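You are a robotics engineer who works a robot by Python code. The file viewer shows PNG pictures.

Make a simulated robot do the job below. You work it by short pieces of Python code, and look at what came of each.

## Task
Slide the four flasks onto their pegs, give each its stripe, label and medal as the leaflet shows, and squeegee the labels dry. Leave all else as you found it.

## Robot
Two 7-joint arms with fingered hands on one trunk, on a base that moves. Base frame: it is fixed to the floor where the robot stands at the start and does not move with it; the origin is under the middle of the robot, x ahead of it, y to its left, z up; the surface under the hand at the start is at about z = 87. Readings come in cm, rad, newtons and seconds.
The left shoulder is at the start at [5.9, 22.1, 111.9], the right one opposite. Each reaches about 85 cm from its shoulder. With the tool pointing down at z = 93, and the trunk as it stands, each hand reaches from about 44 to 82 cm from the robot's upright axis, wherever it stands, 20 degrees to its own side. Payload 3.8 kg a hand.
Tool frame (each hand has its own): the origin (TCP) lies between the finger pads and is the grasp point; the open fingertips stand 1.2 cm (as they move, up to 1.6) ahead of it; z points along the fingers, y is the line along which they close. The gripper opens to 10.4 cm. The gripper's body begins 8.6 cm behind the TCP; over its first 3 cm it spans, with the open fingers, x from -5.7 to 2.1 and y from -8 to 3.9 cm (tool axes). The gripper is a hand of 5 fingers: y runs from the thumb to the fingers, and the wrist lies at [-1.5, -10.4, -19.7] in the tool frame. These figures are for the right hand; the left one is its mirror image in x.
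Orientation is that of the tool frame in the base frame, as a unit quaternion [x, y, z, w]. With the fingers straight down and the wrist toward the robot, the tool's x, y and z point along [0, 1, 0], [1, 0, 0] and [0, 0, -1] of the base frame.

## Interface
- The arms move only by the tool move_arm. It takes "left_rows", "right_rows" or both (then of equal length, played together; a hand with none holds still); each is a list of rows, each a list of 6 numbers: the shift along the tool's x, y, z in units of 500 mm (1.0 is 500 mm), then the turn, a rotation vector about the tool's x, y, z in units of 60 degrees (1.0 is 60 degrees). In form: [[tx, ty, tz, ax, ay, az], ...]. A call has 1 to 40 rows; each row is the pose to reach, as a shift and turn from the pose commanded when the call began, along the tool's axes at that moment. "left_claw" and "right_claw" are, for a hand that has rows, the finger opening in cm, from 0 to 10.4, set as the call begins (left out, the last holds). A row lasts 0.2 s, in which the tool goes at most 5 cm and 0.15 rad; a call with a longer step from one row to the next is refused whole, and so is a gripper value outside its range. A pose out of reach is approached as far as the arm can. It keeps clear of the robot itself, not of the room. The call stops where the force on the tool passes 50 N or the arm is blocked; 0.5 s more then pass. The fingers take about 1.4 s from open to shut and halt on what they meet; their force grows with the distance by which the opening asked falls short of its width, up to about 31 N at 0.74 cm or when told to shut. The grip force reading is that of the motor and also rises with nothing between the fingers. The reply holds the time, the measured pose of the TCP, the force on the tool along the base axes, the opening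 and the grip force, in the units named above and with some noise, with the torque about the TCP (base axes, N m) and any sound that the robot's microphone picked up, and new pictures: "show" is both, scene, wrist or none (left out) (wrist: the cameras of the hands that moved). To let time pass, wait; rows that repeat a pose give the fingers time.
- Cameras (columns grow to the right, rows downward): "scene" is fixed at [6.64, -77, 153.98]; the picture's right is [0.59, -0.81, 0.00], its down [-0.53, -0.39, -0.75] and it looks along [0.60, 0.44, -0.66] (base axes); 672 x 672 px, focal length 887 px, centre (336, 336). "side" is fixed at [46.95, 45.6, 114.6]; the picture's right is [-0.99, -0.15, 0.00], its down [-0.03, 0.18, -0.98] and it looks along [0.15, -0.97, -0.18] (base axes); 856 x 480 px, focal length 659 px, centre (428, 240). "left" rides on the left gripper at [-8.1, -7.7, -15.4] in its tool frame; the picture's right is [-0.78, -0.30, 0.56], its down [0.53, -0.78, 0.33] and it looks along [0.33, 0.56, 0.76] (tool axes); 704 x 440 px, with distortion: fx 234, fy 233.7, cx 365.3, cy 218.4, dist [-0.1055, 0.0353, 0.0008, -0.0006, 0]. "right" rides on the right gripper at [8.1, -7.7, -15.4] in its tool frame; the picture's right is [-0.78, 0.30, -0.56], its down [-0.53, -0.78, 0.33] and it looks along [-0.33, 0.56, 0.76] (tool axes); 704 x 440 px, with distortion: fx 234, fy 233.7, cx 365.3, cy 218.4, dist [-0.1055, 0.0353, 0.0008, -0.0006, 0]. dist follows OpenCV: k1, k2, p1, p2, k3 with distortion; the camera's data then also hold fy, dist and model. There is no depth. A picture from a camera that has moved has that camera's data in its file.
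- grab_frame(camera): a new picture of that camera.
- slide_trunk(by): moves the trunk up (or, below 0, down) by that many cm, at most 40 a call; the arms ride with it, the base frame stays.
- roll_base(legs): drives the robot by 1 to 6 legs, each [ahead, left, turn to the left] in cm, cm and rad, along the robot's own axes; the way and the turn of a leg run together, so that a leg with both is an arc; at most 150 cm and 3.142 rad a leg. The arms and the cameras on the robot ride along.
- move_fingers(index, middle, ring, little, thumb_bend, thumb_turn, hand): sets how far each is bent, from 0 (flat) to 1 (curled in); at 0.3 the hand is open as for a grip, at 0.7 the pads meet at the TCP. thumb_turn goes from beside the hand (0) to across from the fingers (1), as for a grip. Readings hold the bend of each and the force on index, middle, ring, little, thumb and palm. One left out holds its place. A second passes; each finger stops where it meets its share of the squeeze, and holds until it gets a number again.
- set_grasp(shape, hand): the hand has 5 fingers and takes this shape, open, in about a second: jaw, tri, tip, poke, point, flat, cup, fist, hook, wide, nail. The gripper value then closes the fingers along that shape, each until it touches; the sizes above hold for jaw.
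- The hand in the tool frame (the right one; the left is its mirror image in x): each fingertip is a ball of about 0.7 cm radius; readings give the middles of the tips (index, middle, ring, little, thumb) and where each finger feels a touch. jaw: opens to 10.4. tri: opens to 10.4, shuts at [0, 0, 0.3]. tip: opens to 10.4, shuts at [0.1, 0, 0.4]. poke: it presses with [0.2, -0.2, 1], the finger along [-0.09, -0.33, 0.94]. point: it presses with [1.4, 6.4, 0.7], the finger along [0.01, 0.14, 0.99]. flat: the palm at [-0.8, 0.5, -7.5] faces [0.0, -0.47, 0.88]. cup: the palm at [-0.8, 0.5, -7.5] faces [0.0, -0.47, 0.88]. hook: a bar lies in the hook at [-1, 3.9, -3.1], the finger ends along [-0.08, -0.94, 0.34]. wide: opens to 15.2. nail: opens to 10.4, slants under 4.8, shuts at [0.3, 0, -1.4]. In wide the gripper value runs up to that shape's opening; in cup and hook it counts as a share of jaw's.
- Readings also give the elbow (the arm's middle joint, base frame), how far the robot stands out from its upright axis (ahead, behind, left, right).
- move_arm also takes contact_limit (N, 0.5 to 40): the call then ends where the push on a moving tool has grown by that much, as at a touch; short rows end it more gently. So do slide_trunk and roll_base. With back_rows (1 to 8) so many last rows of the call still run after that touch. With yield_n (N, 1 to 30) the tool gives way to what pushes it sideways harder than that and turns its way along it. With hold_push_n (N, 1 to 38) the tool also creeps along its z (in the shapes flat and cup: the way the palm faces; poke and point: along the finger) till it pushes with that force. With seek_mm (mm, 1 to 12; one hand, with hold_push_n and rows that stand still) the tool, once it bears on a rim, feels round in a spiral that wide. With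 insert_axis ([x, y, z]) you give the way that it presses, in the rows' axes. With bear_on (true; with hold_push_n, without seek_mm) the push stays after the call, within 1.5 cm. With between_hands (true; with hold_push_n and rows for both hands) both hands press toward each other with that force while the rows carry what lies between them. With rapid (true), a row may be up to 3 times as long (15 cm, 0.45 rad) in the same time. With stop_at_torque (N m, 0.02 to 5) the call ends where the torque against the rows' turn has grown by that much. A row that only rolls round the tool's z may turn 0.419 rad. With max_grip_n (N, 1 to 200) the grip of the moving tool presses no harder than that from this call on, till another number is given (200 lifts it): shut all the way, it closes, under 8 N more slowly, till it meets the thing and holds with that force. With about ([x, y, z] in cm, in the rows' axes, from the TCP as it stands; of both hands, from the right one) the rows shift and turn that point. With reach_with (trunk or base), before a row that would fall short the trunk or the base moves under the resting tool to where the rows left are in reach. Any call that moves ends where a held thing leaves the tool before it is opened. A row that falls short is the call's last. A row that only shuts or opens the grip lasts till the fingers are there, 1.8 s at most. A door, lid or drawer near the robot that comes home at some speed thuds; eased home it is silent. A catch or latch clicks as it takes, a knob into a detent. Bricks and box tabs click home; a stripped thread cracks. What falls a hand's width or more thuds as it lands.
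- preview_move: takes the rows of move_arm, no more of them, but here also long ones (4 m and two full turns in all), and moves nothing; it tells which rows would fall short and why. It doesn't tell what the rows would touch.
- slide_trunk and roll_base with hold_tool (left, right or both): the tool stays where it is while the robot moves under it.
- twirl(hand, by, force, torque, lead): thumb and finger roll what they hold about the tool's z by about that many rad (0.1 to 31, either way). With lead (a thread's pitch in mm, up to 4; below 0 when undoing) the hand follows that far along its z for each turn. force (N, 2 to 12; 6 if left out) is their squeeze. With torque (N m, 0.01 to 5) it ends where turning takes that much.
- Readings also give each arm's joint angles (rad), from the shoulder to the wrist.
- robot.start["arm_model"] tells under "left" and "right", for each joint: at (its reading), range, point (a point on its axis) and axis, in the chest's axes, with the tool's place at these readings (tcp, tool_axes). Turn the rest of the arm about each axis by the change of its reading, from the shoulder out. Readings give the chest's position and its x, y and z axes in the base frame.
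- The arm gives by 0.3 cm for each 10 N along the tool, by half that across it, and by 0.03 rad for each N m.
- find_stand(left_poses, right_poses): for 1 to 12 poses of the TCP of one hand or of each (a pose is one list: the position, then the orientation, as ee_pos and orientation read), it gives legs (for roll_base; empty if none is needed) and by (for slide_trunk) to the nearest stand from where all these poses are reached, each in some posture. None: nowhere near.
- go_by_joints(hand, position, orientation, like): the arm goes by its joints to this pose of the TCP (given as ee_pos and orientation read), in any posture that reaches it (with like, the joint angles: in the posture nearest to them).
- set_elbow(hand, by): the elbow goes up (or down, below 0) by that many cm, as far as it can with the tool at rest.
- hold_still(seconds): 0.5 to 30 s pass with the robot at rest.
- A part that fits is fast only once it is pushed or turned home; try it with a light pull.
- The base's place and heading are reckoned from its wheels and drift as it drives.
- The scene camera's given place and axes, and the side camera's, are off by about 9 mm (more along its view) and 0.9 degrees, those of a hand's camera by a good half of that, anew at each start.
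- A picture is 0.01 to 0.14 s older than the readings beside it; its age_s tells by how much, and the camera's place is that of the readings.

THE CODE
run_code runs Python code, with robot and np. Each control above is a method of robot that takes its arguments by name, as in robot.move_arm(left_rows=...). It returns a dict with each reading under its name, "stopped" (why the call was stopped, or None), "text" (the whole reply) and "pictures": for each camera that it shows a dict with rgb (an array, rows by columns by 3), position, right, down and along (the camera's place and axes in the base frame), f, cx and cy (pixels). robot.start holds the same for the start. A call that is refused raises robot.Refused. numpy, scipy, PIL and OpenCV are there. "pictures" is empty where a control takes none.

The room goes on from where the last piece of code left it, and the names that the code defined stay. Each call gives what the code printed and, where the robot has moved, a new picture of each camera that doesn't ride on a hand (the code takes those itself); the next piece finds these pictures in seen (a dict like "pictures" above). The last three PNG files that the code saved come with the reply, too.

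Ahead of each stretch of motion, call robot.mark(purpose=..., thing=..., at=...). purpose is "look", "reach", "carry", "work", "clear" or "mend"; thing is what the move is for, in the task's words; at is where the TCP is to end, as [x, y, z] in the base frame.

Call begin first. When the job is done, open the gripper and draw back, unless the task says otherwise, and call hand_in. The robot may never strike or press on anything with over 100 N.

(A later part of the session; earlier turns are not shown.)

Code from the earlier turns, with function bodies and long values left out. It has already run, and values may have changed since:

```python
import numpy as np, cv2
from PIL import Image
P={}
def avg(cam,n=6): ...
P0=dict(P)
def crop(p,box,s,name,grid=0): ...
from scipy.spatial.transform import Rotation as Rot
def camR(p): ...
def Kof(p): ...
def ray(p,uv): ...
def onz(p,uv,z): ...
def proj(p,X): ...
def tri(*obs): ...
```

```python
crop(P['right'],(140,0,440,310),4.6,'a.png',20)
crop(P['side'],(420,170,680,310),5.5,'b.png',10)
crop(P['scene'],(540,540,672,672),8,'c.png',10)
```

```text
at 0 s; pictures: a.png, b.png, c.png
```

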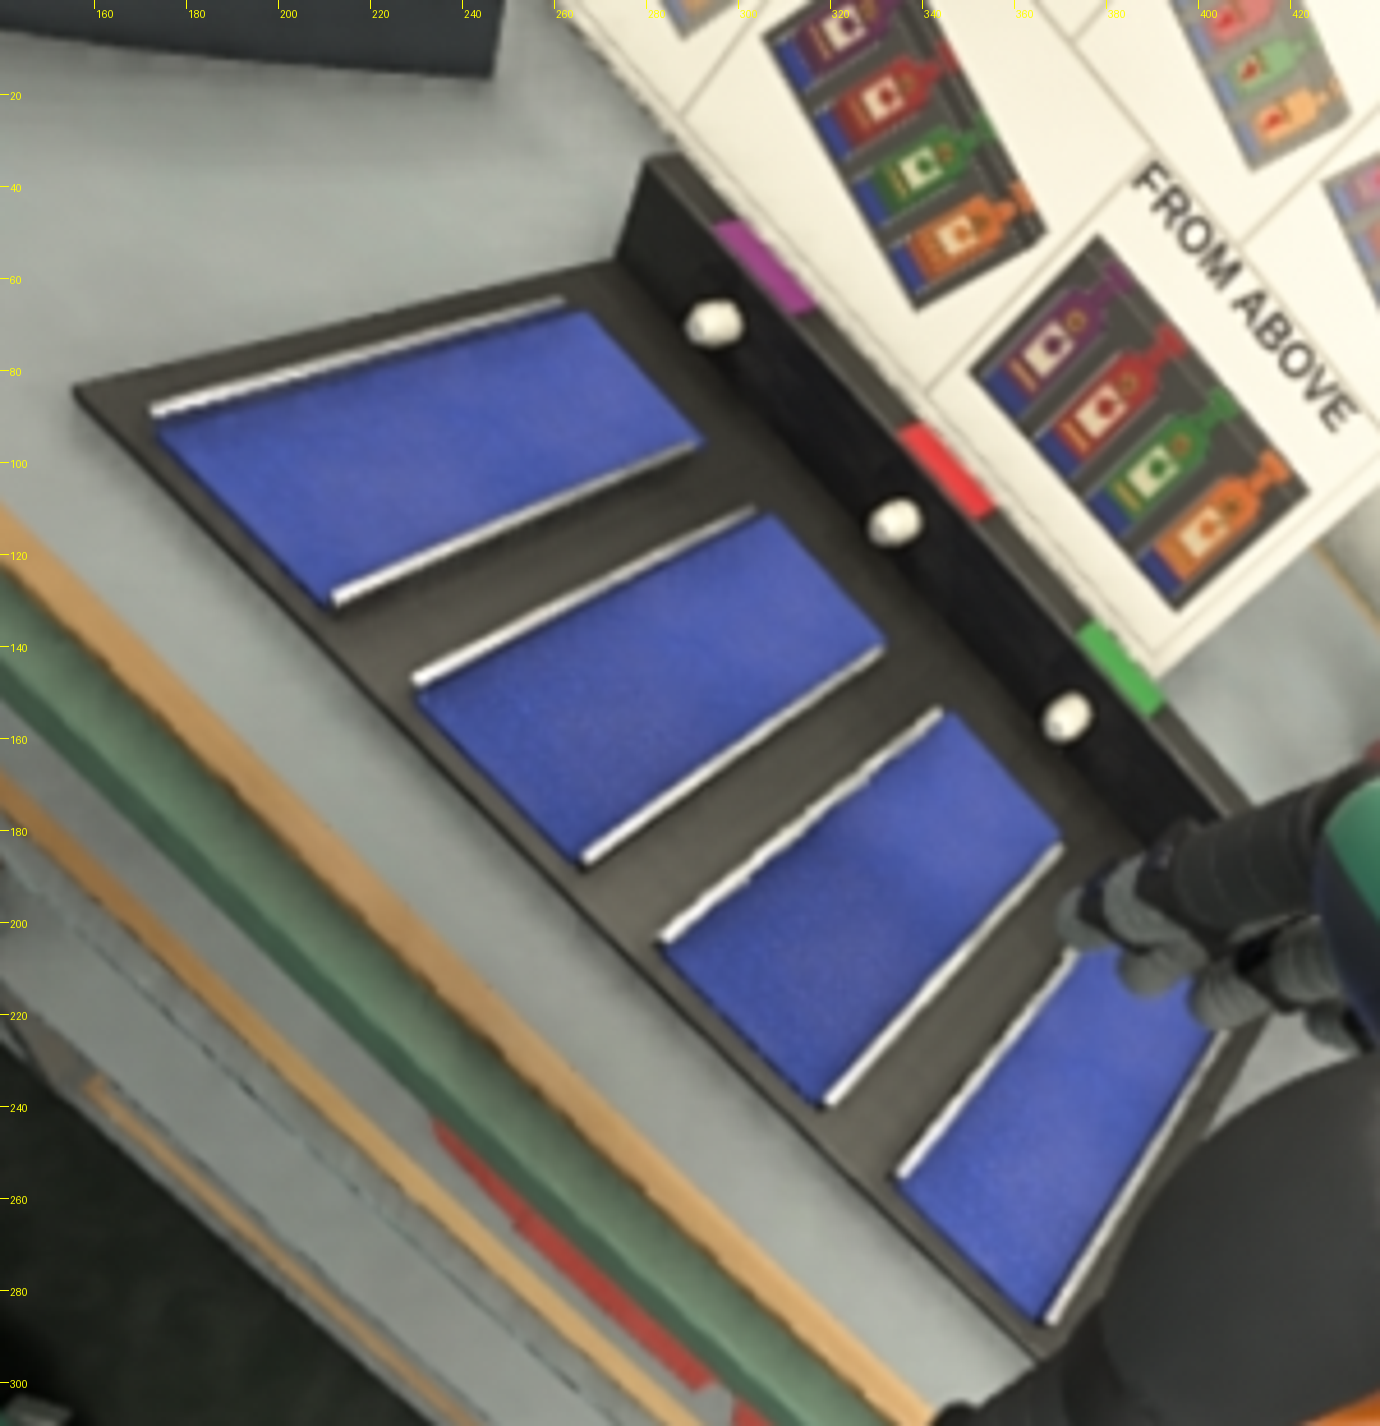

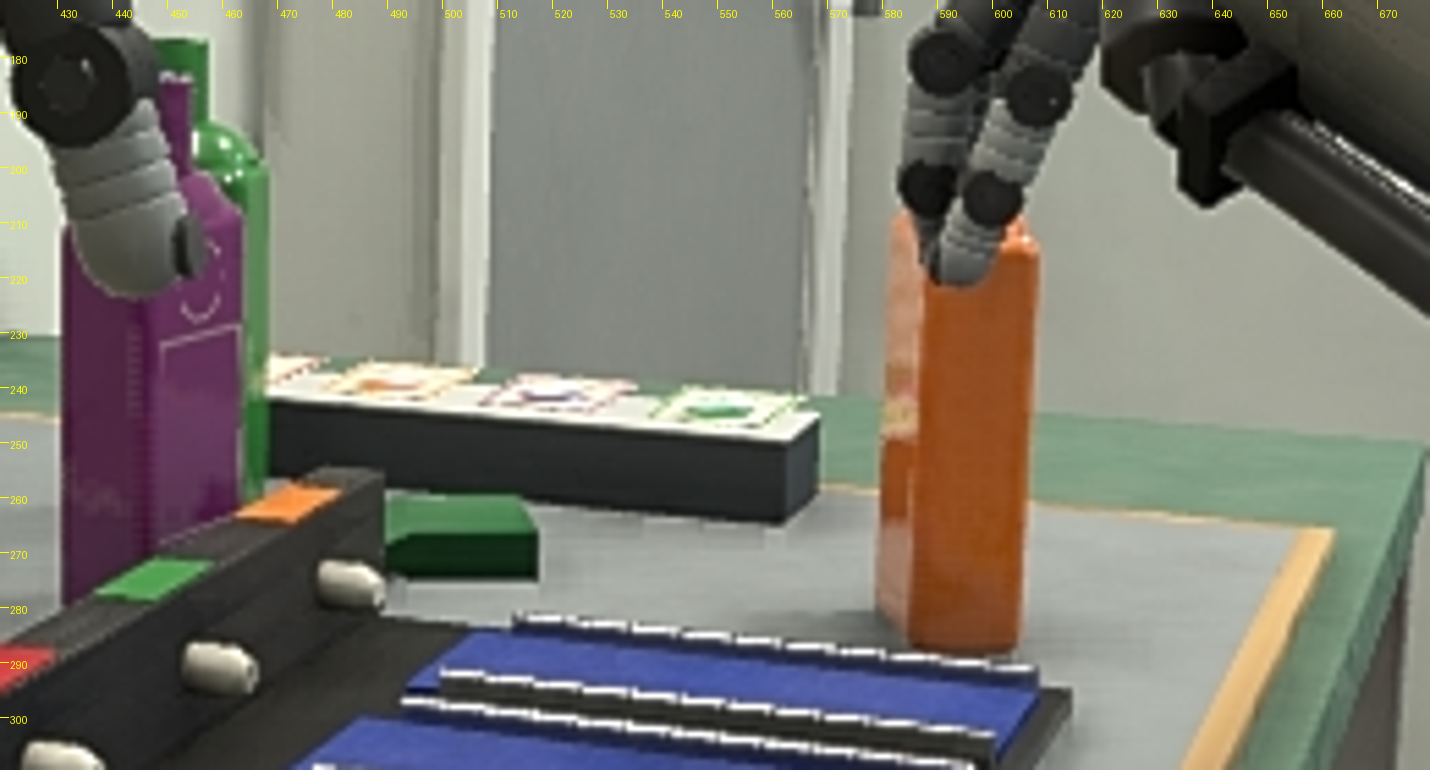

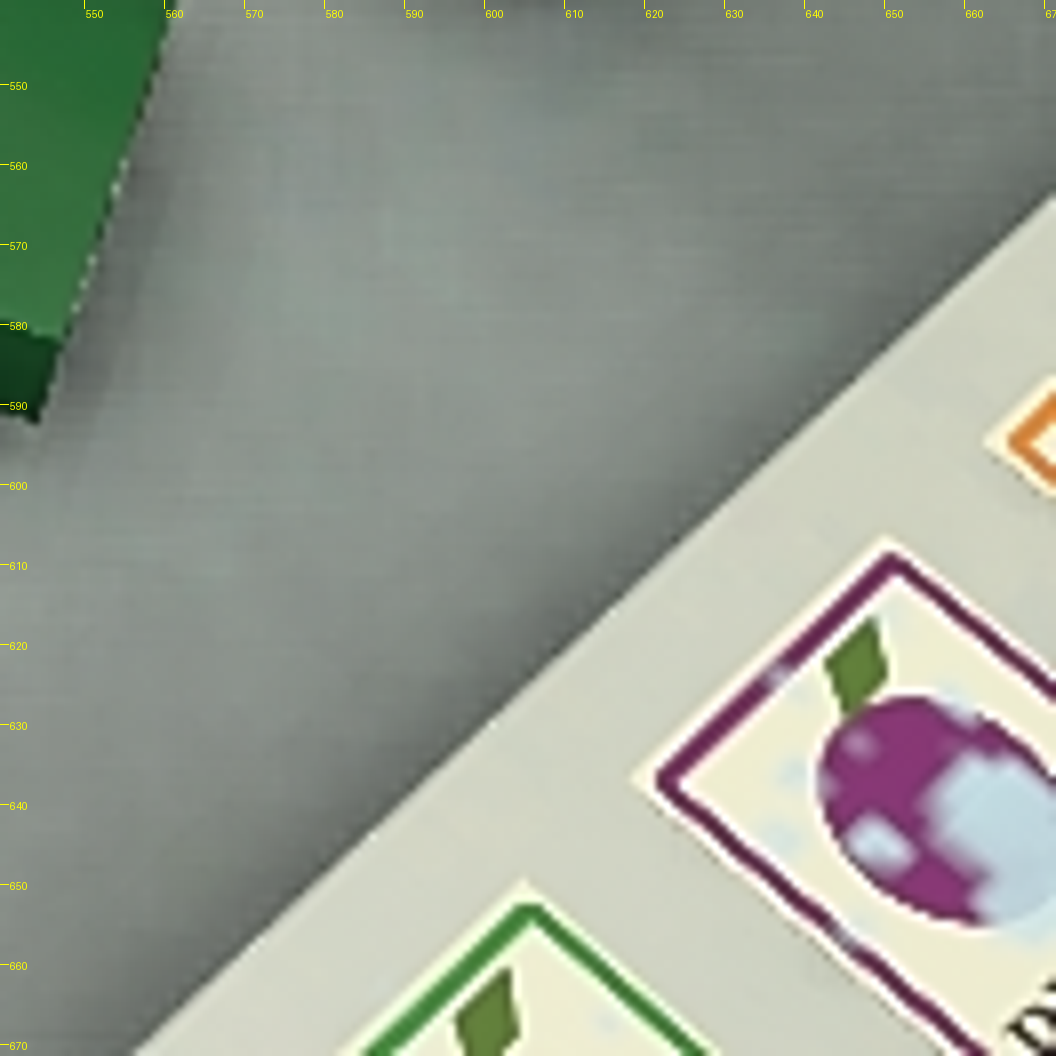

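```python
from scipy.optimize import least_squares
def cv(box0,s): return lambda x,y:(box0[0]+x/s-.5,box0[1]+y/s-.5)
sA=cv((0,180),4.2); sB=cv((130,340),4.2); lA=cv((400,80),4.5); rA=cv((140,0),4.6); dA=cv((240,160),3.3)
OBS=[] # (view,name,uv)
def add(view,f,**kw):
    for k,v in kw.items(): OBS.append((view,k,f(*v)))
add('scene',sA,pNL=(900,378),pFL=(944,359),pFR=(1030,428),pNR=(985,451),rNL=(1110,560),rFL=(1157,534),rFR=(1254,613),rNR=(1205,641),
 pLf=(737,523),pRf=(872,650),rLf=(938,710),rRf=(1090,850),rRn=(583,1127),gLf=(1162,917),gLn=(653,1204),m1=(326,273),m2=(208,311),m3=(88,350),
 s1i=(666,114),s1t=(727,187),s2i=(580,141),s2t=(640,216),s3i=(491,169),s3t=(551,246),s4i=(401,198),s4t=(459,277),dFL=(677,89),dFR=(734,151),dFRb=(750,286),lfL=(783,100))
add('scene',sB,gNL=(803,87),gFL=(851,61),gFR=(959,149),gNR=(911,179),oNL=(1070,314),oFL=(1120,281),oFR=(1245,383),oNR=(1195,419),gRf=(788,404),gRn=(267,718),oLf=(873,480),oLn=(347,808),oRf=(1067,659),oRn=(532,1022),tNR=(571,1138),lfR=(1152,152))
add('left',lA,pFL=(655,372),pNL=(680,416),pFR=(829,309),pNR=(858,354),rFL=(1144,193),rNL=(1195,242),pLf=(694,631),pLn=(990,1219),pRf=(996,550),rLf=(1180,505),
 m1=(257,892),m2=(271,1017),m3=(284,1151),m4=(299,1296),s1i=(138,549),s1t=(275,514),s2i=(146,626),s2t=(289,595),s3i=(154,706),s3t=(302,681),s4i=(162,792),s4t=(317,773),dFL=(102,536),dFR=(216,505),dNL=(162,1339),dNR=(314,1358),tNL=(868,1242),lfL=(37,494))
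add('right',rA,pNL=(716,226),pFL=(743,222),pFR=(817,307),pNR=(793,312),rNL=(902,432),rFL=(924,424),rFR=(995,508),rNR=(977,518),gNL=(1079,634),gFL=(1096,622),gFR=(1165,703),gNR=(1150,716),
 pLn=(152,412),pLf=(565,300),pRn=(333,600),pRf=(695,444),rLn=(415,681),rLf=(755,508),rRn=(584,859),rRf=(882,649),gLn=(663,939),gLf=(941,710),gRn=(827,1103),gRf=(1060,846),oLn=(900,1174),oRn=(1049,1322),tNL=(75,386),dFRb=(492,77))
add('side',dA,pFL=(427,517),pNL=(466,521),pNR=(516,490),pFR=(478,487),rFL=(551,447),rNL=(587,450),rNR=(627,424),rFR=(594,422),gFL=(652,388),gNL=(686,392),gNR=(720,370),gFR=(688,368),oFL=(736,343),oNL=(768,346),oNR=(798,326),oFR=(768,324),
 pLf=(573,655),pLn=(1013,727),pRf=(656,592),pRn=(1064,652),rLf=(689,567),rLn=(1086,622),rRf=(756,516),rRn=(1127,565),gLf=(782,495),gLn=(1144,541),gRf=(836,454),gRn=(1177,494),oLf=(859,438),oLn=(1190,475),oRf=(903,404),oRn=(1216,436),
 m1=(527,721),m2=(640,749),m3=(760,779),m4=(888,810),s1i=(131,666),s1t=(241,619),s2i=(207,686),s2t=(315,635),s3i=(284,707),s3t=(393,653),s4i=(369,729),s4t=(476,673),dFL=(74,679),dNL=(879,895),dNR=(949,828),tNL=(1016,789),tNR=(1237,447),lfR=(538,449))
VIEWS={c:(c,P0[c]) for c in P0}   # view -> (camera, raw picture)
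CORR={c:np.zeros(6) for c in P0}
def fix(p,cam,c=None):
    c=CORR[cam] if c is None else c
    R=camR(p); q=dict(p); q['position']=np.array(p['position'])+c[:3]@R
    R2=Rot.from_rotvec(c[3:]).as_matrix().T@R
    U,_,Vt=np.linalg.svd(R2); R2=U@Vt
    q['right'],q['down'],q['along']=R2; return q
PT={}; KNOWN={}; LEVEL=[]
def BA(verbose=True):
    cams=list(CORR); names=sorted({n for v,n,u in OBS if n not in KNOWN and sum(1 for o in OBS if o[1]==n)>1})
    idx={n:i for i,n in enumerate(names)}
    X0=[tri(*[(fix(VIEWS[v][1],VIEWS[v][0]),u) for v,m,u in OBS if m==n])[0] for n in names]
    byv={v:[(n,u) for vv,n,u in OBS if vv==v and (n in idx or n in KNOWN)] for v in VIEWS}
    def res(x,ret=False):
        C={c:x[6*i:6*i+6] for i,c in enumerate(cams)}; X=x[6*len(cams):].reshape(-1,3); out=[];det={}
        for v,l in byv.items():
            if not l: continue
            q=fix(VIEWS[v][1],VIEWS[v][0],C[VIEWS[v][0]])
            e=proj(q,np.array([X[idx[n]] if n in idx else KNOWN[n][0] for n,u in l])).reshape(-1,2)-np.array([u for n,u in l])
            det[v]=e
            w=np.array([1/0.5 if n in idx else 1/KNOWN[n][1] for n,u in l])
            out.append((e*w[:,None]).ravel())
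        for c in cams:
            k=1 if c in('scene','side') else .55
            out.append(C[c]/(k*np.array([.5,.5,.8,.009,.009,.009])))
        for g in LEVEL:
            z=np.array([X[idx[n],2] for n in g if n in idx]); out.append((z-z.mean())/.05)
        return det if ret else np.concatenate(out)
    s=least_squares(res,np.r_[np.concatenate([CORR[c] for c in cams]),np.ravel(X0)],loss='soft_l1',x_scale='jac')
    for i,c in enumerate(cams): CORR[c]=s.x[6*i:6*i+6]
    for n in names: PT[n]=s.x[6*len(cams):].reshape(-1,3)[idx[n]]
    d=res(s.x,True)
    if verbose:
        for c in cams: print(c,CORR[c][:3],np.degrees(CORR[c][3:]))
        for v in d:
            print(v,'rms',np.sqrt((d[v]**2).mean()).round(2),[(n,e.round(1).tolist()) for (n,u),e in zip(byv[v],d[v]) if np.abs(e).max()>1.3])
    return s
LEVEL=[[a+b for a in 'prgo' for b in('NL','FL','FR','NR')],[a+b for a in 'prgo' for b in('Lf','Ln','Rf','Rn')],['m1','m2','m3','m4','s1i','s2i','s3i','s4i']]
s=BA()
for n in PT: print(n,PT[n])
```

```text
scene [0.19 0.47 0.18] [-0.13  1.33  0.15]
side [-0.42  0.05  0.65] [-0.12 -0.64 -0.08]
left [-0.21  0.42 -0.39] [-0.08 -0.26  0.2 ]
right [ 0.12 -0.03  0.22] [-0.07  0.33 -0.16]
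scene rms 0.21 []
side rms 0.32 [('pFL', [-1.4, -0.3]), ('pNL', [-1.4, -0.1])]
left rms 0.17 []
right rms 0.25 []
dFL [70.76 -6.57 92.93]
dFR [ 69.35 -10.16  92.93]
dFRb [69.46 -9.99 88.04]
dNL [49.09  2.19 92.91]
dNR [47.69 -1.31 92.9 ]
gFL [ 60.29 -39.99  93.08]
gFR [ 59.31 -43.78  93.08]
gLf [ 54.72 -37.11  89.72]
gLn [ 41.11 -33.5   89.71]
gNL [ 58.88 -39.59  93.09]
gNR [ 57.89 -43.41  93.08]
gRf [ 53.02 -43.41  89.71]
gRn [ 39.42 -39.75  89.72]
lfL [76.83 -4.68 88.63]
lfR [ 65.97 -45.29  88.72]
m1 [58.22 -5.39 93.07]
m2 [55.15 -4.14 93.06]
m3 [52.1  -2.89 93.05]
m4 [49.05 -1.67 93.06]
oFL [ 57.91 -49.08  93.07]
oFR [ 56.88 -52.96  93.1 ]
oLf [ 52.26 -46.32  89.71]
oLn [ 38.68 -42.62  89.72]
oNL [ 56.42 -48.72  93.06]
oNR [ 55.39 -52.61  93.09]
oRf [ 50.6  -52.58  89.7 ]
oRn [ 36.98 -48.9   89.71]
pFL [ 65.15 -21.67  93.08]
pFR [ 64.17 -25.47  93.07]
pLf [ 59.62 -18.84  89.72]
pLn [ 46.   -15.24  89.69]
pNL [ 63.75 -21.3   93.1 ]
pNR [ 62.77 -25.08  93.09]
pRf [ 57.91 -25.11  89.71]
pRn [ 44.33 -21.49  89.71]
rFL [ 62.76 -30.8   93.08]
rFR [ 61.75 -34.6   93.06]
rLf [ 57.14 -27.99  89.71]
rLn [ 43.57 -24.37  89.72]
rNL [ 61.3  -30.41  93.08]
rNR [ 60.32 -34.24  93.08]
rRf [ 55.47 -34.27  89.71]
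rRn [ 41.87 -30.61  89.7 ]
s1i [69.48 -7.38 93.06]
s1t [ 67.8  -11.4   93.06]
s2i [66.98 -6.36 93.06]
s2t [ 65.3  -10.42  93.07]
s3i [64.53 -5.32 93.05]
s3t [62.8  -9.41 93.07]
s4i [62.01 -4.32 93.04]
s4t [60.27 -8.42 93.05]
tNL [ 45.97 -13.19  88.69]
tNR [ 35.86 -50.72  88.77]
at 0 s; pictures: none, as the robot has not moved
```

```python
from PIL import ImageDraw
ST=robot.start
def pose(r,h): return np.array(r[h+'_ee_pos'],float),Rot.from_quat(r[h+'_orientation']).as_matrix()
def tips(r,h):
    p,R=pose(r,h); return p+np.array(r[h+'_fingertips'])@R.T
def over(p,box,s,balls=(),lines=(),pts=(),grid=20):
    crop(p,box,s,'_t.png',grid); im=Image.open('_t.png').convert('RGB'); d=ImageDraw.Draw(im)
    import os; os.remove('_t.png')
    T=lambda u:((u[0]-box[0]+.5)*s,(u[1]-box[1]+.5)*s)
    for X,r in balls:
        v=X-p['position']; v=v/np.linalg.norm(v); a=np.cross(v,[.1,.2,1]);a/=np.linalg.norm(a);b=np.cross(v,a)
        c=[T(proj(p,X+r*(np.cos(t)*a+np.sin(t)*b))) for t in np.linspace(0,2*np.pi,30)]; d.line(c,fill=(255,0,255),width=1)
    for L in lines:
        L=np.array(L,float); LL=np.concatenate([np.linspace(L[i],L[i+1],6) for i in range(len(L)-1)])
        d.line([T(u) for u in proj(p,LL)],fill=(0,255,255),width=1)
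    for X in pts:
        x,y=T(proj(p,X)); d.line([(x-5,y),(x+5,y)],fill=(255,0,255)); d.line([(x,y-5),(x,y+5)],fill=(255,0,255))
    return im
def sheet(ims,name,cols=None):
    cols=cols or len(ims); w=max(i.width for i in ims);h=max(i.height for i in ims); rows=-(-len(ims)//cols)
    S=Image.new('RGB',(w*cols,h*rows))
    for k,i in enumerate(ims): S.paste(i,((k%cols)*w,(k//cols)*h))
    S.save(name)
F={c:fix(P0[c],c) for c in P0}
B=[(t,.7) for h in('left','right') for t in tips(ST,h)]
sheet([over(F['side'],(250,170,330,240),6,B),over(F['side'],(410,170,490,240),6,B),over(F['side'],(560,170,640,240),6,B),
 over(F['scene'],(180,385,260,455),6,B),over(F['scene'],(40,470,120,540),6,B),over(F['scene'],(30,55,110,125),6,B),
 over(F['left'],(300,170,380,240),6,B),over(F['left'],(350,290,430,360),6,B),over(F['right'],(360,170,440,240),6,B),over(F['right'],(310,290,390,360),6,B)],'a.png',3)
```

```text
at 0 s; pictures: a.png
```

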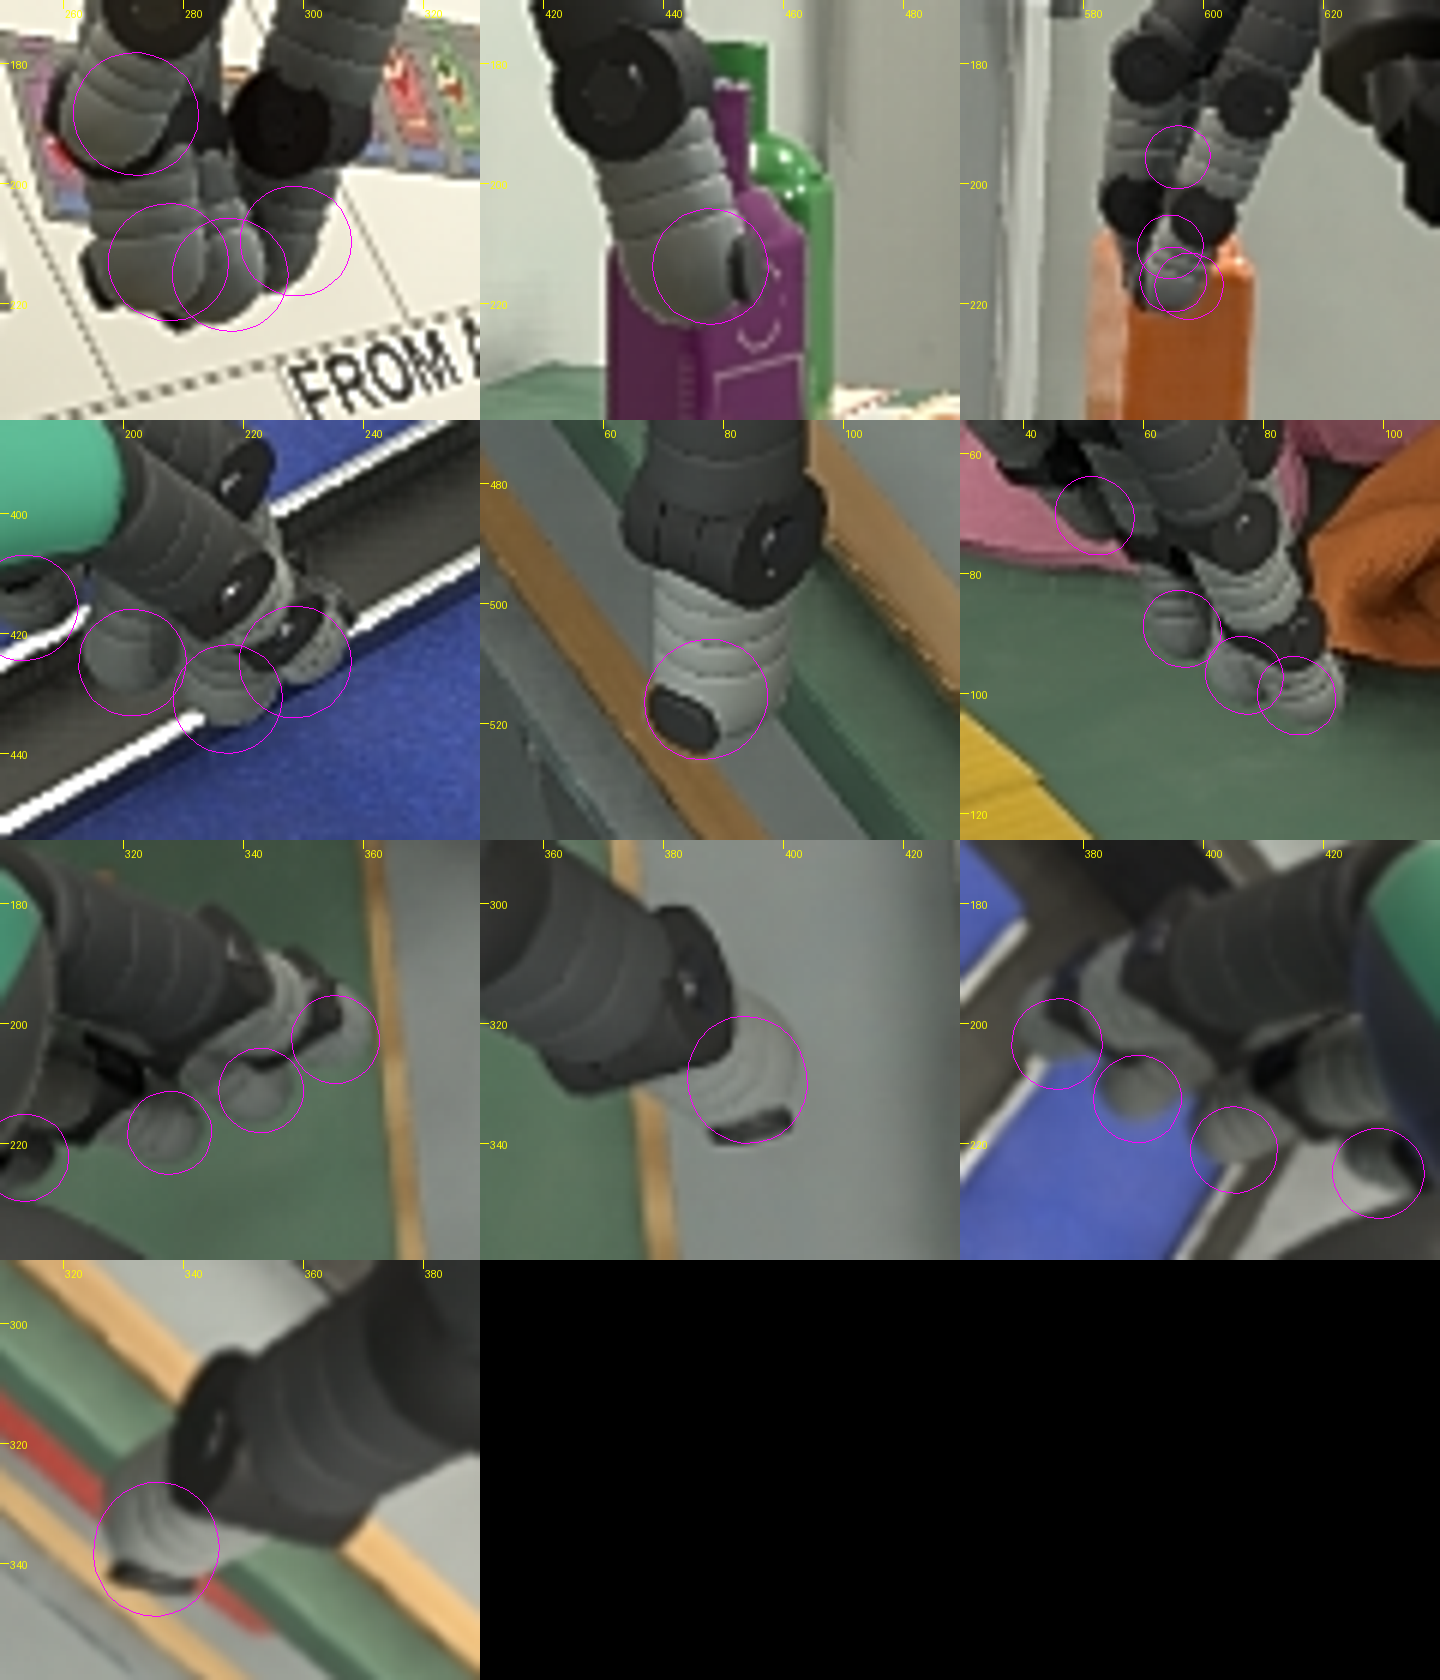

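```python
tl,tr=tips(ST,'left'),tips(ST,'right')
def known(view,name,X,uv,sig=1.0):
    KNOWN[name]=(np.array(X),sig); OBS.append((view,name,uv))
for v,n,X,uv in [('side','lt',tl[4],(444.3,213.3)),('side','lr',tl[2],(274,213)),('side','lm',tl[1],(285,215)),('side','rt',tr[4],(594.7,216)),
 ('scene','rr',tr[2],(201.5,422.7)),('scene','rm',tr[1],(218,428)),('scene','rt',tr[4],(78,514.5)),('scene','lr',tl[2],(66,88)),('scene','lm',tl[1],(77,96)),
 ('left','lr',tl[2],(327.2,217.8)),('left','lm',tl[1],(342.7,211)),('left','lt',tl[4],(393.5,329)),('right','rm',tr[1],(389,210.3)),('right','rr',tr[2],(405,218.5)),('right','rt',tr[4],(335.5,335))]:
    known(v,'K'+n,X,uv,1.0)
s=BA()
for n in ['dFRb','m1','m4','pNL','oNR','pLn','oRn','tNL','tNR']: print(n,PT[n])
F={c:fix(P0[c],c) for c in P0}
sheet([over(F['scene'],(530,270,640,430),6.5,grid=10),over(F['scene'],(450,325,560,490),6.5,grid=10)],'a.png')
sheet([over(F['scene'],(572,375,672,540),6.5,grid=10),over(F['scene'],(320,507,430,672),6.5,grid=10)],'b.png')
sheet([over(F['side'],(360,170,480,290),6,grid=10),over(F['right'],(430,120,550,240),6,grid=10)],'c.png')
```

```text
scene [0.24 0.59 0.1 ] [-0.17  1.28  0.26]
side [-0.28  0.09  0.77] [-0.11 -0.58 -0.  ]
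left [-0.17  0.44 -0.45] [-0.16 -0.08  0.32]
right [0.14 0.15 0.18] [-0.11  0.27 -0.12]
scene rms 2.41 [('Krr', [16.6, 6.3]), ('Krm', [-15.8, -5.0])]
side rms 9.41 [('pFL', [-1.4, -0.2]), ('pNL', [-1.5, 0.0]), ('lfR', [1.4, 0.9]), ('Krt', [97.7, 1.5])]
left rms 0.25 []
right rms 0.27 []
dFRb [ 69.27 -10.09  88.02]
m1 [58.06 -5.47 93.05]
m4 [48.9  -1.72 93.04]
pNL [ 63.57 -21.4   93.07]
oNR [ 55.17 -52.7   93.06]
pLn [ 45.82 -15.32  89.67]
oRn [ 36.79 -48.96  89.68]
tNL [ 45.79 -13.26  88.66]
tNR [ 35.67 -50.78  88.73]
at 0 s; pictures: a.png, b.png, c.png
```

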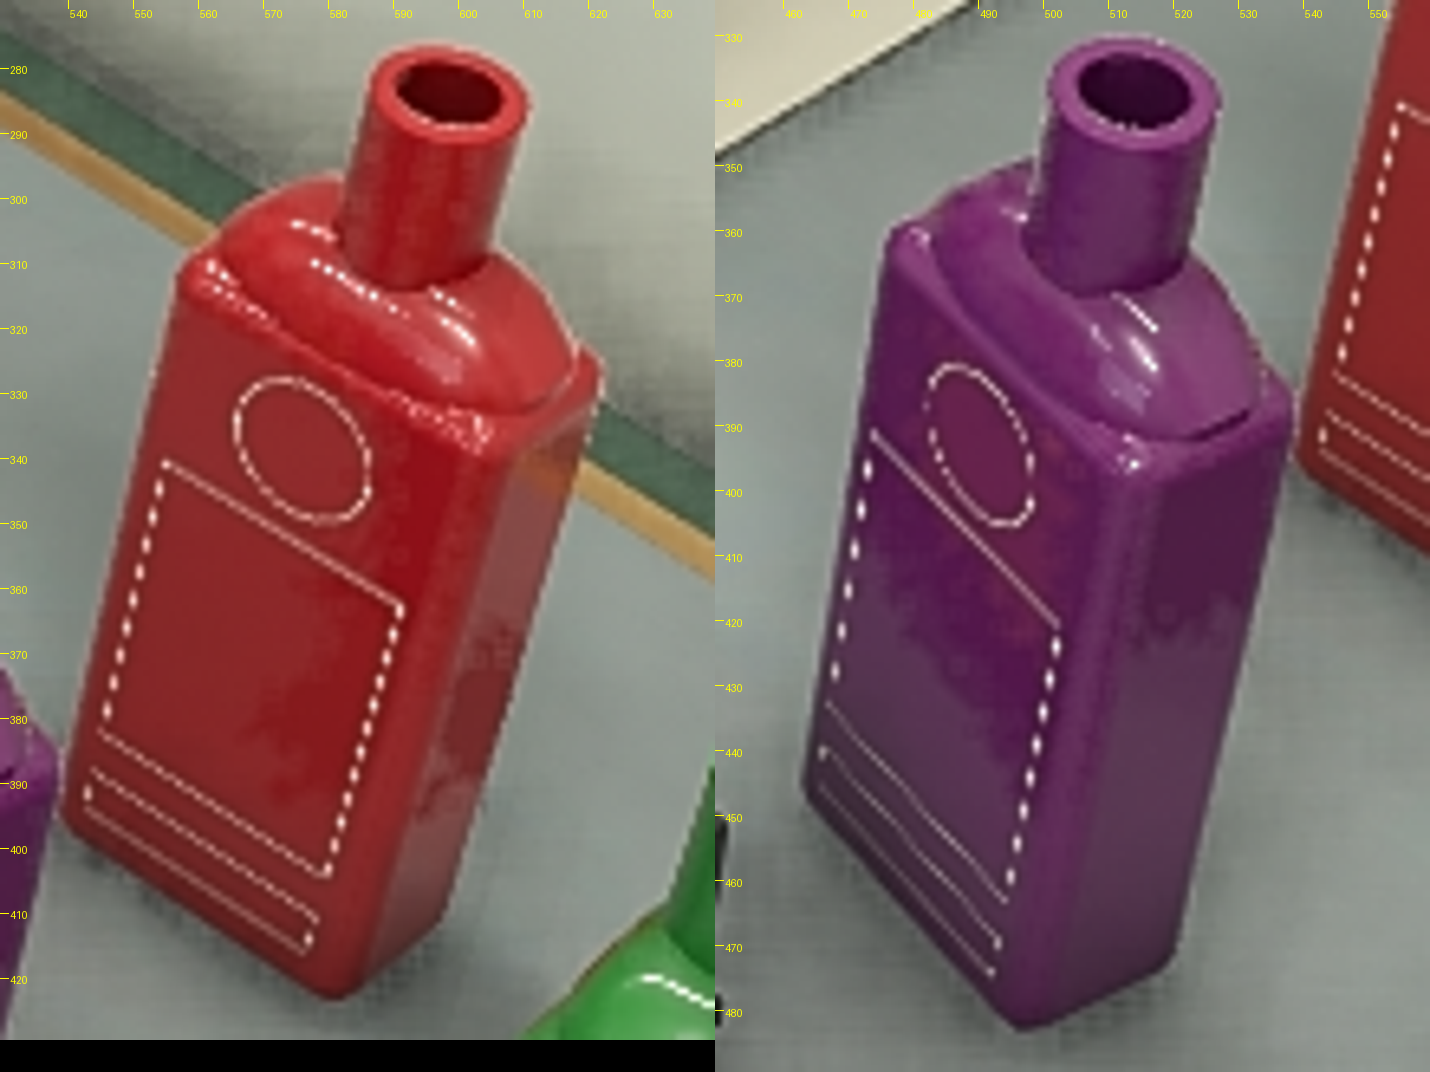

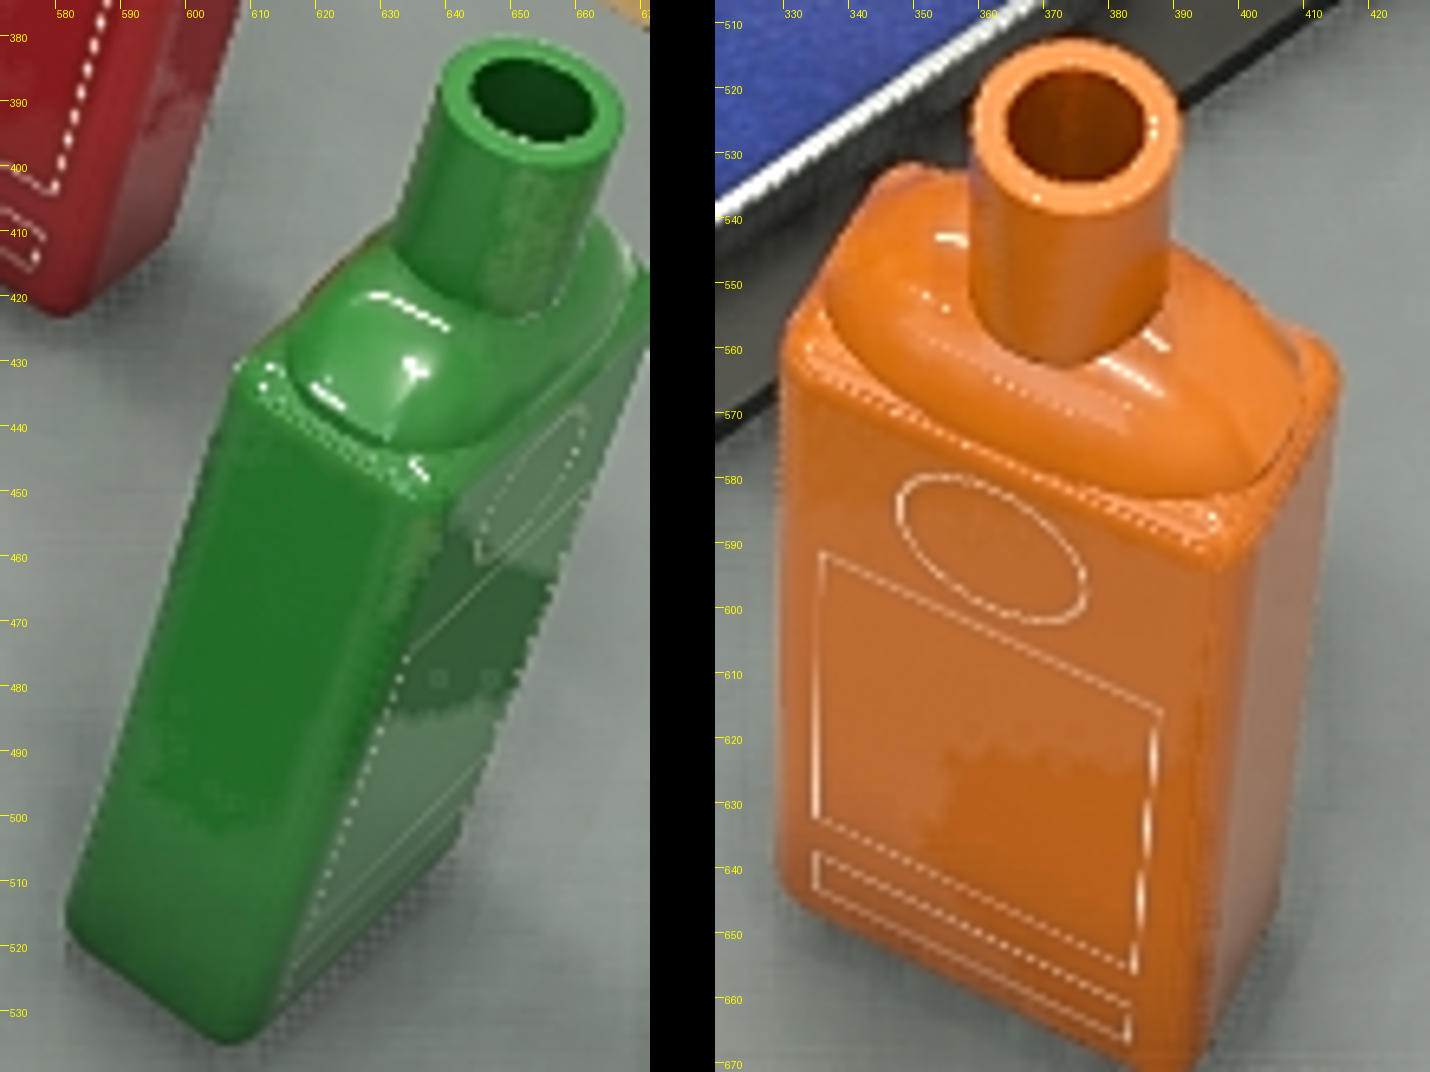

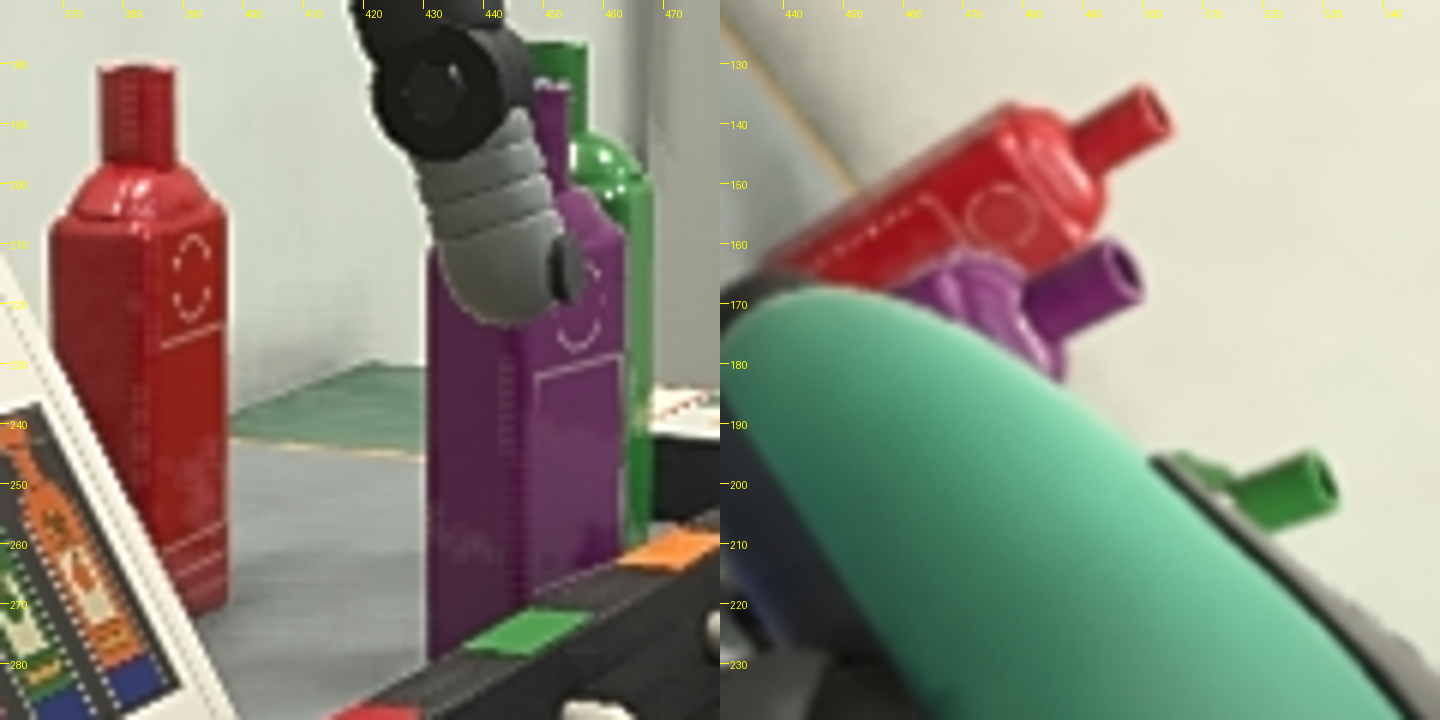

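```python
OBS[:]=[o for o in OBS if not((o[0],o[1]) in [('scene','Krr'),('scene','Krm'),('side','Krt')])]
OBS+= [('scene','Krm',(201.5,422.7)),('scene','Krr',(218,428))]
known('side','Kri',tr[0],(594.7,216))
s=BA(); F={c:fix(P0[c],c) for c in P0}
for n in ['dFRb','m1','m4','pNL','oNR','pLn','oRn','tNL','tNR']: print(n,PT[n])
def cv2_(box0,s,ox=0,oy=0): return lambda x,y:(box0[0]+(x-ox)/s-.5,box0[1]+(y-oy)/s-.5)
fr=cv2_((530,270),6.5); fp=cv2_((450,325),6.5,715); fg=cv2_((572,375),6.5); fo=cv2_((320,507),6.5,715); fs=cv2_((360,170),6); fh=cv2_((430,120),6,720)
FO=[]
def fa(k,cam,f,**kw):
    for n,v in kw.items(): FO.append((k,F[cam],n,f(*v)))
fa('r','scene',fr,mouth=(449,94),c=(302,450),TL=(165,461),TR=(403,606),BR=(328,877),BL=(99,731),sTL=(91,770),sTR=(318,917),sBR=(307,955),sBL=(84,808))
fa('p','scene',fp,mouth=(1135,93),c=(979,445),TL=(873,431),TR=(1059,626),BR=(1006,903),BL=(828,704),sTL=(823,744),sTR=(999,938),sBR=(993,976),sBL=(819,778))
fa('g','scene',fg,mouth=(532,100),c=(531,484),TL=(406,657),BL=(306,927),BR=(480,765),sTL=(294,965))
fa('o','scene',fo,mouth=(1076,126),c=(992,548),TL=(821,552),TR=(1161,712),BR=(1135,973),BL=(815,816),sTL=(815,852),sTR=(1130,1006),sBR=(1128,1043),sBL=(815,888))
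fa('r','side',fs,mouth=(138,67),c=(192,277),TL=(161,346),TR=(224,325),BL=(163,554),BR=(226,523))
fa('p','side',fs,c=(579,303),TL=(536,377),TR=(622,355))
fa('r','right',fh,mouth=(1154,109),c=(1001,216),TL=(930,196))
fa('p','right',fh,mouth=(1123,268)); fa('g','right',fh,mouth=(1322,479))
ZT=88.0
def fpt(n,g):
    d,H,hc,w,h1,h2,w2,h3,h4=g  # local: a = toward viewer's right, n = outward normal, up
    return {'mouth':(0,0,H),'c':(0,d,hc),'TL':(-w,d,h1),'TR':(w,d,h1),'BR':(w,d,h2),'BL':(-w,d,h2),'sTL':(-w2,d,h3),'sTR':(w2,d,h3),'sBR':(w2,d,h4),'sBL':(-w2,d,h4)}[n]
def fworld(x,y,t,l):
    n=np.array([np.cos(t),np.sin(t),0]); a=np.cross([0,0,1],n)
    return np.array([x,y,ZT])+l[0]*a+l[1]*n+np.array([0,0,l[2]])
ks='rpgo'
def fres(x):
    return np.concatenate([proj(p,fworld(*x[9+3*ks.index(k):12+3*ks.index(k)],fpt(n,x[:9])))-uv for k,p,n,uv in FO])
x0=[1.7,17,10.5,2.3,8.5,2.5,2.2,1.8,1]
for k,uv,t in [('r',fr(449,94),3.3),('p',fp(1135,93),3),('g',fg(532,100),-1.5),('o',fo(1076,126),3.4)]:
    x0+=list(onz(F['scene'],uv,105)[:2])+[t]
sol=least_squares(fres,x0,loss='soft_l1'); G=sol.x[:9]; print('d,H,hc,w,h1,h2,w2,h3,h4',G); FL={k:sol.x[9+3*i:12+3*i] for i,k in enumerate(ks)}
for k in FL: print(k,FL[k][:2],np.degrees(FL[k][2]))
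print(np.abs(sol.fun).max(),np.sqrt((sol.fun**2).mean()))
def box_lines(k,W=3.0,D=None,Hb=12.3):
    D=D or G[0]; c=[(-W,D),(W,D),(W,-D),(-W,-D),(-W,D)]
    L=[[fworld(*FL[k],(a,b,h)) for a,b in c] for h in(0,Hb)]
    return L+[[fworld(*FL[k],(a,b,0)),fworld(*FL[k],(a,b,Hb))] for a,b in c[:4]]
LL=sum([box_lines(k) for k in ks],[])
over(F['scene'],(312,260,672,672),3.6,lines=LL).save('a.png')
over(F['side'],(350,160,630,300),5,lines=LL).save('b.png')
# squeegee
fq=cv((312,260),3.5)
for z in (89.5,89.8,90): print(z,onz(F['scene'],[fq(686,906),fq(878,975),fq(822,1127),fq(624,1052)],z).tolist())
print(onz(F['scene'],[fq(618,1088),fq(815,1164)],88))
```

```text
scene [0.26 0.63 0.1 ] [-0.15  1.27  0.26]
side [-0.28  0.08  0.78] [-0.12 -0.59 -0.02]
left [-0.16  0.44 -0.45] [-0.17 -0.08  0.31]
right [0.15 0.16 0.19] [-0.11  0.27 -0.12]
scene rms 0.24 []
side rms 0.38 [('pFL', [-1.4, -0.2]), ('pNL', [-1.5, 0.0]), ('lfR', [1.4, 0.9]), ('Kri', [1.4, 0.8])]
left rms 0.26 []
right rms 0.27 []
dFRb [ 69.26 -10.11  88.02]
m1 [58.06 -5.48 93.04]
m4 [48.9  -1.73 93.04]
pNL [ 63.58 -21.4   93.07]
oNR [ 55.17 -52.72  93.05]
pLn [ 45.82 -15.33  89.66]
oRn [ 36.79 -48.98  89.67]
tNL [ 45.79 -13.27  88.66]
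tNR [ 35.67 -50.79  88.72]
d,H,hc,w,h1,h2,w2,h3,h4 [ 1.62 15.74 10.06  2.12  8.43  2.74  2.11  1.94  1.12]
r [ 72.41 -60.94] 168.20130771045575
p [ 61.16 -58.07] 154.79707272598415
g [ 62.07 -69.83] -102.45262500955293
o [ 38.27 -59.05] 187.32489522875895
0.9920061981266599 0.2896232743303945
89.5 [[54.848901231063735, -62.84923287794873, 89.5], [55.739028346471876, -67.68445339523751, 89.5], [50.945879166469176, -68.41240973021321, 89.5], [50.07207151030061, -63.60157571142753, 89.5]]
89.8 [[54.62213708331587, -62.917552434532084, 89.8], [55.508087900385114, -67.73008706453012, 89.8], [50.73742721737577, -68.45462797402342, 89.8], [49.867719291908365, -63.66636542595647, 89.8]]
90 [[54.470960984817296, -62.963098805587656, 90.0], [55.354127602993934, -67.7605095107252, 90.0], [50.59845925131349, -68.48277346989688, 90.0], [49.73148447964686, -63.709558568975766, 90.0]]
[[ 50.08 -63.64  88.  ]
 [ 50.95 -68.5   88.  ]]
at 0 s; pictures: a.png, b.png
```

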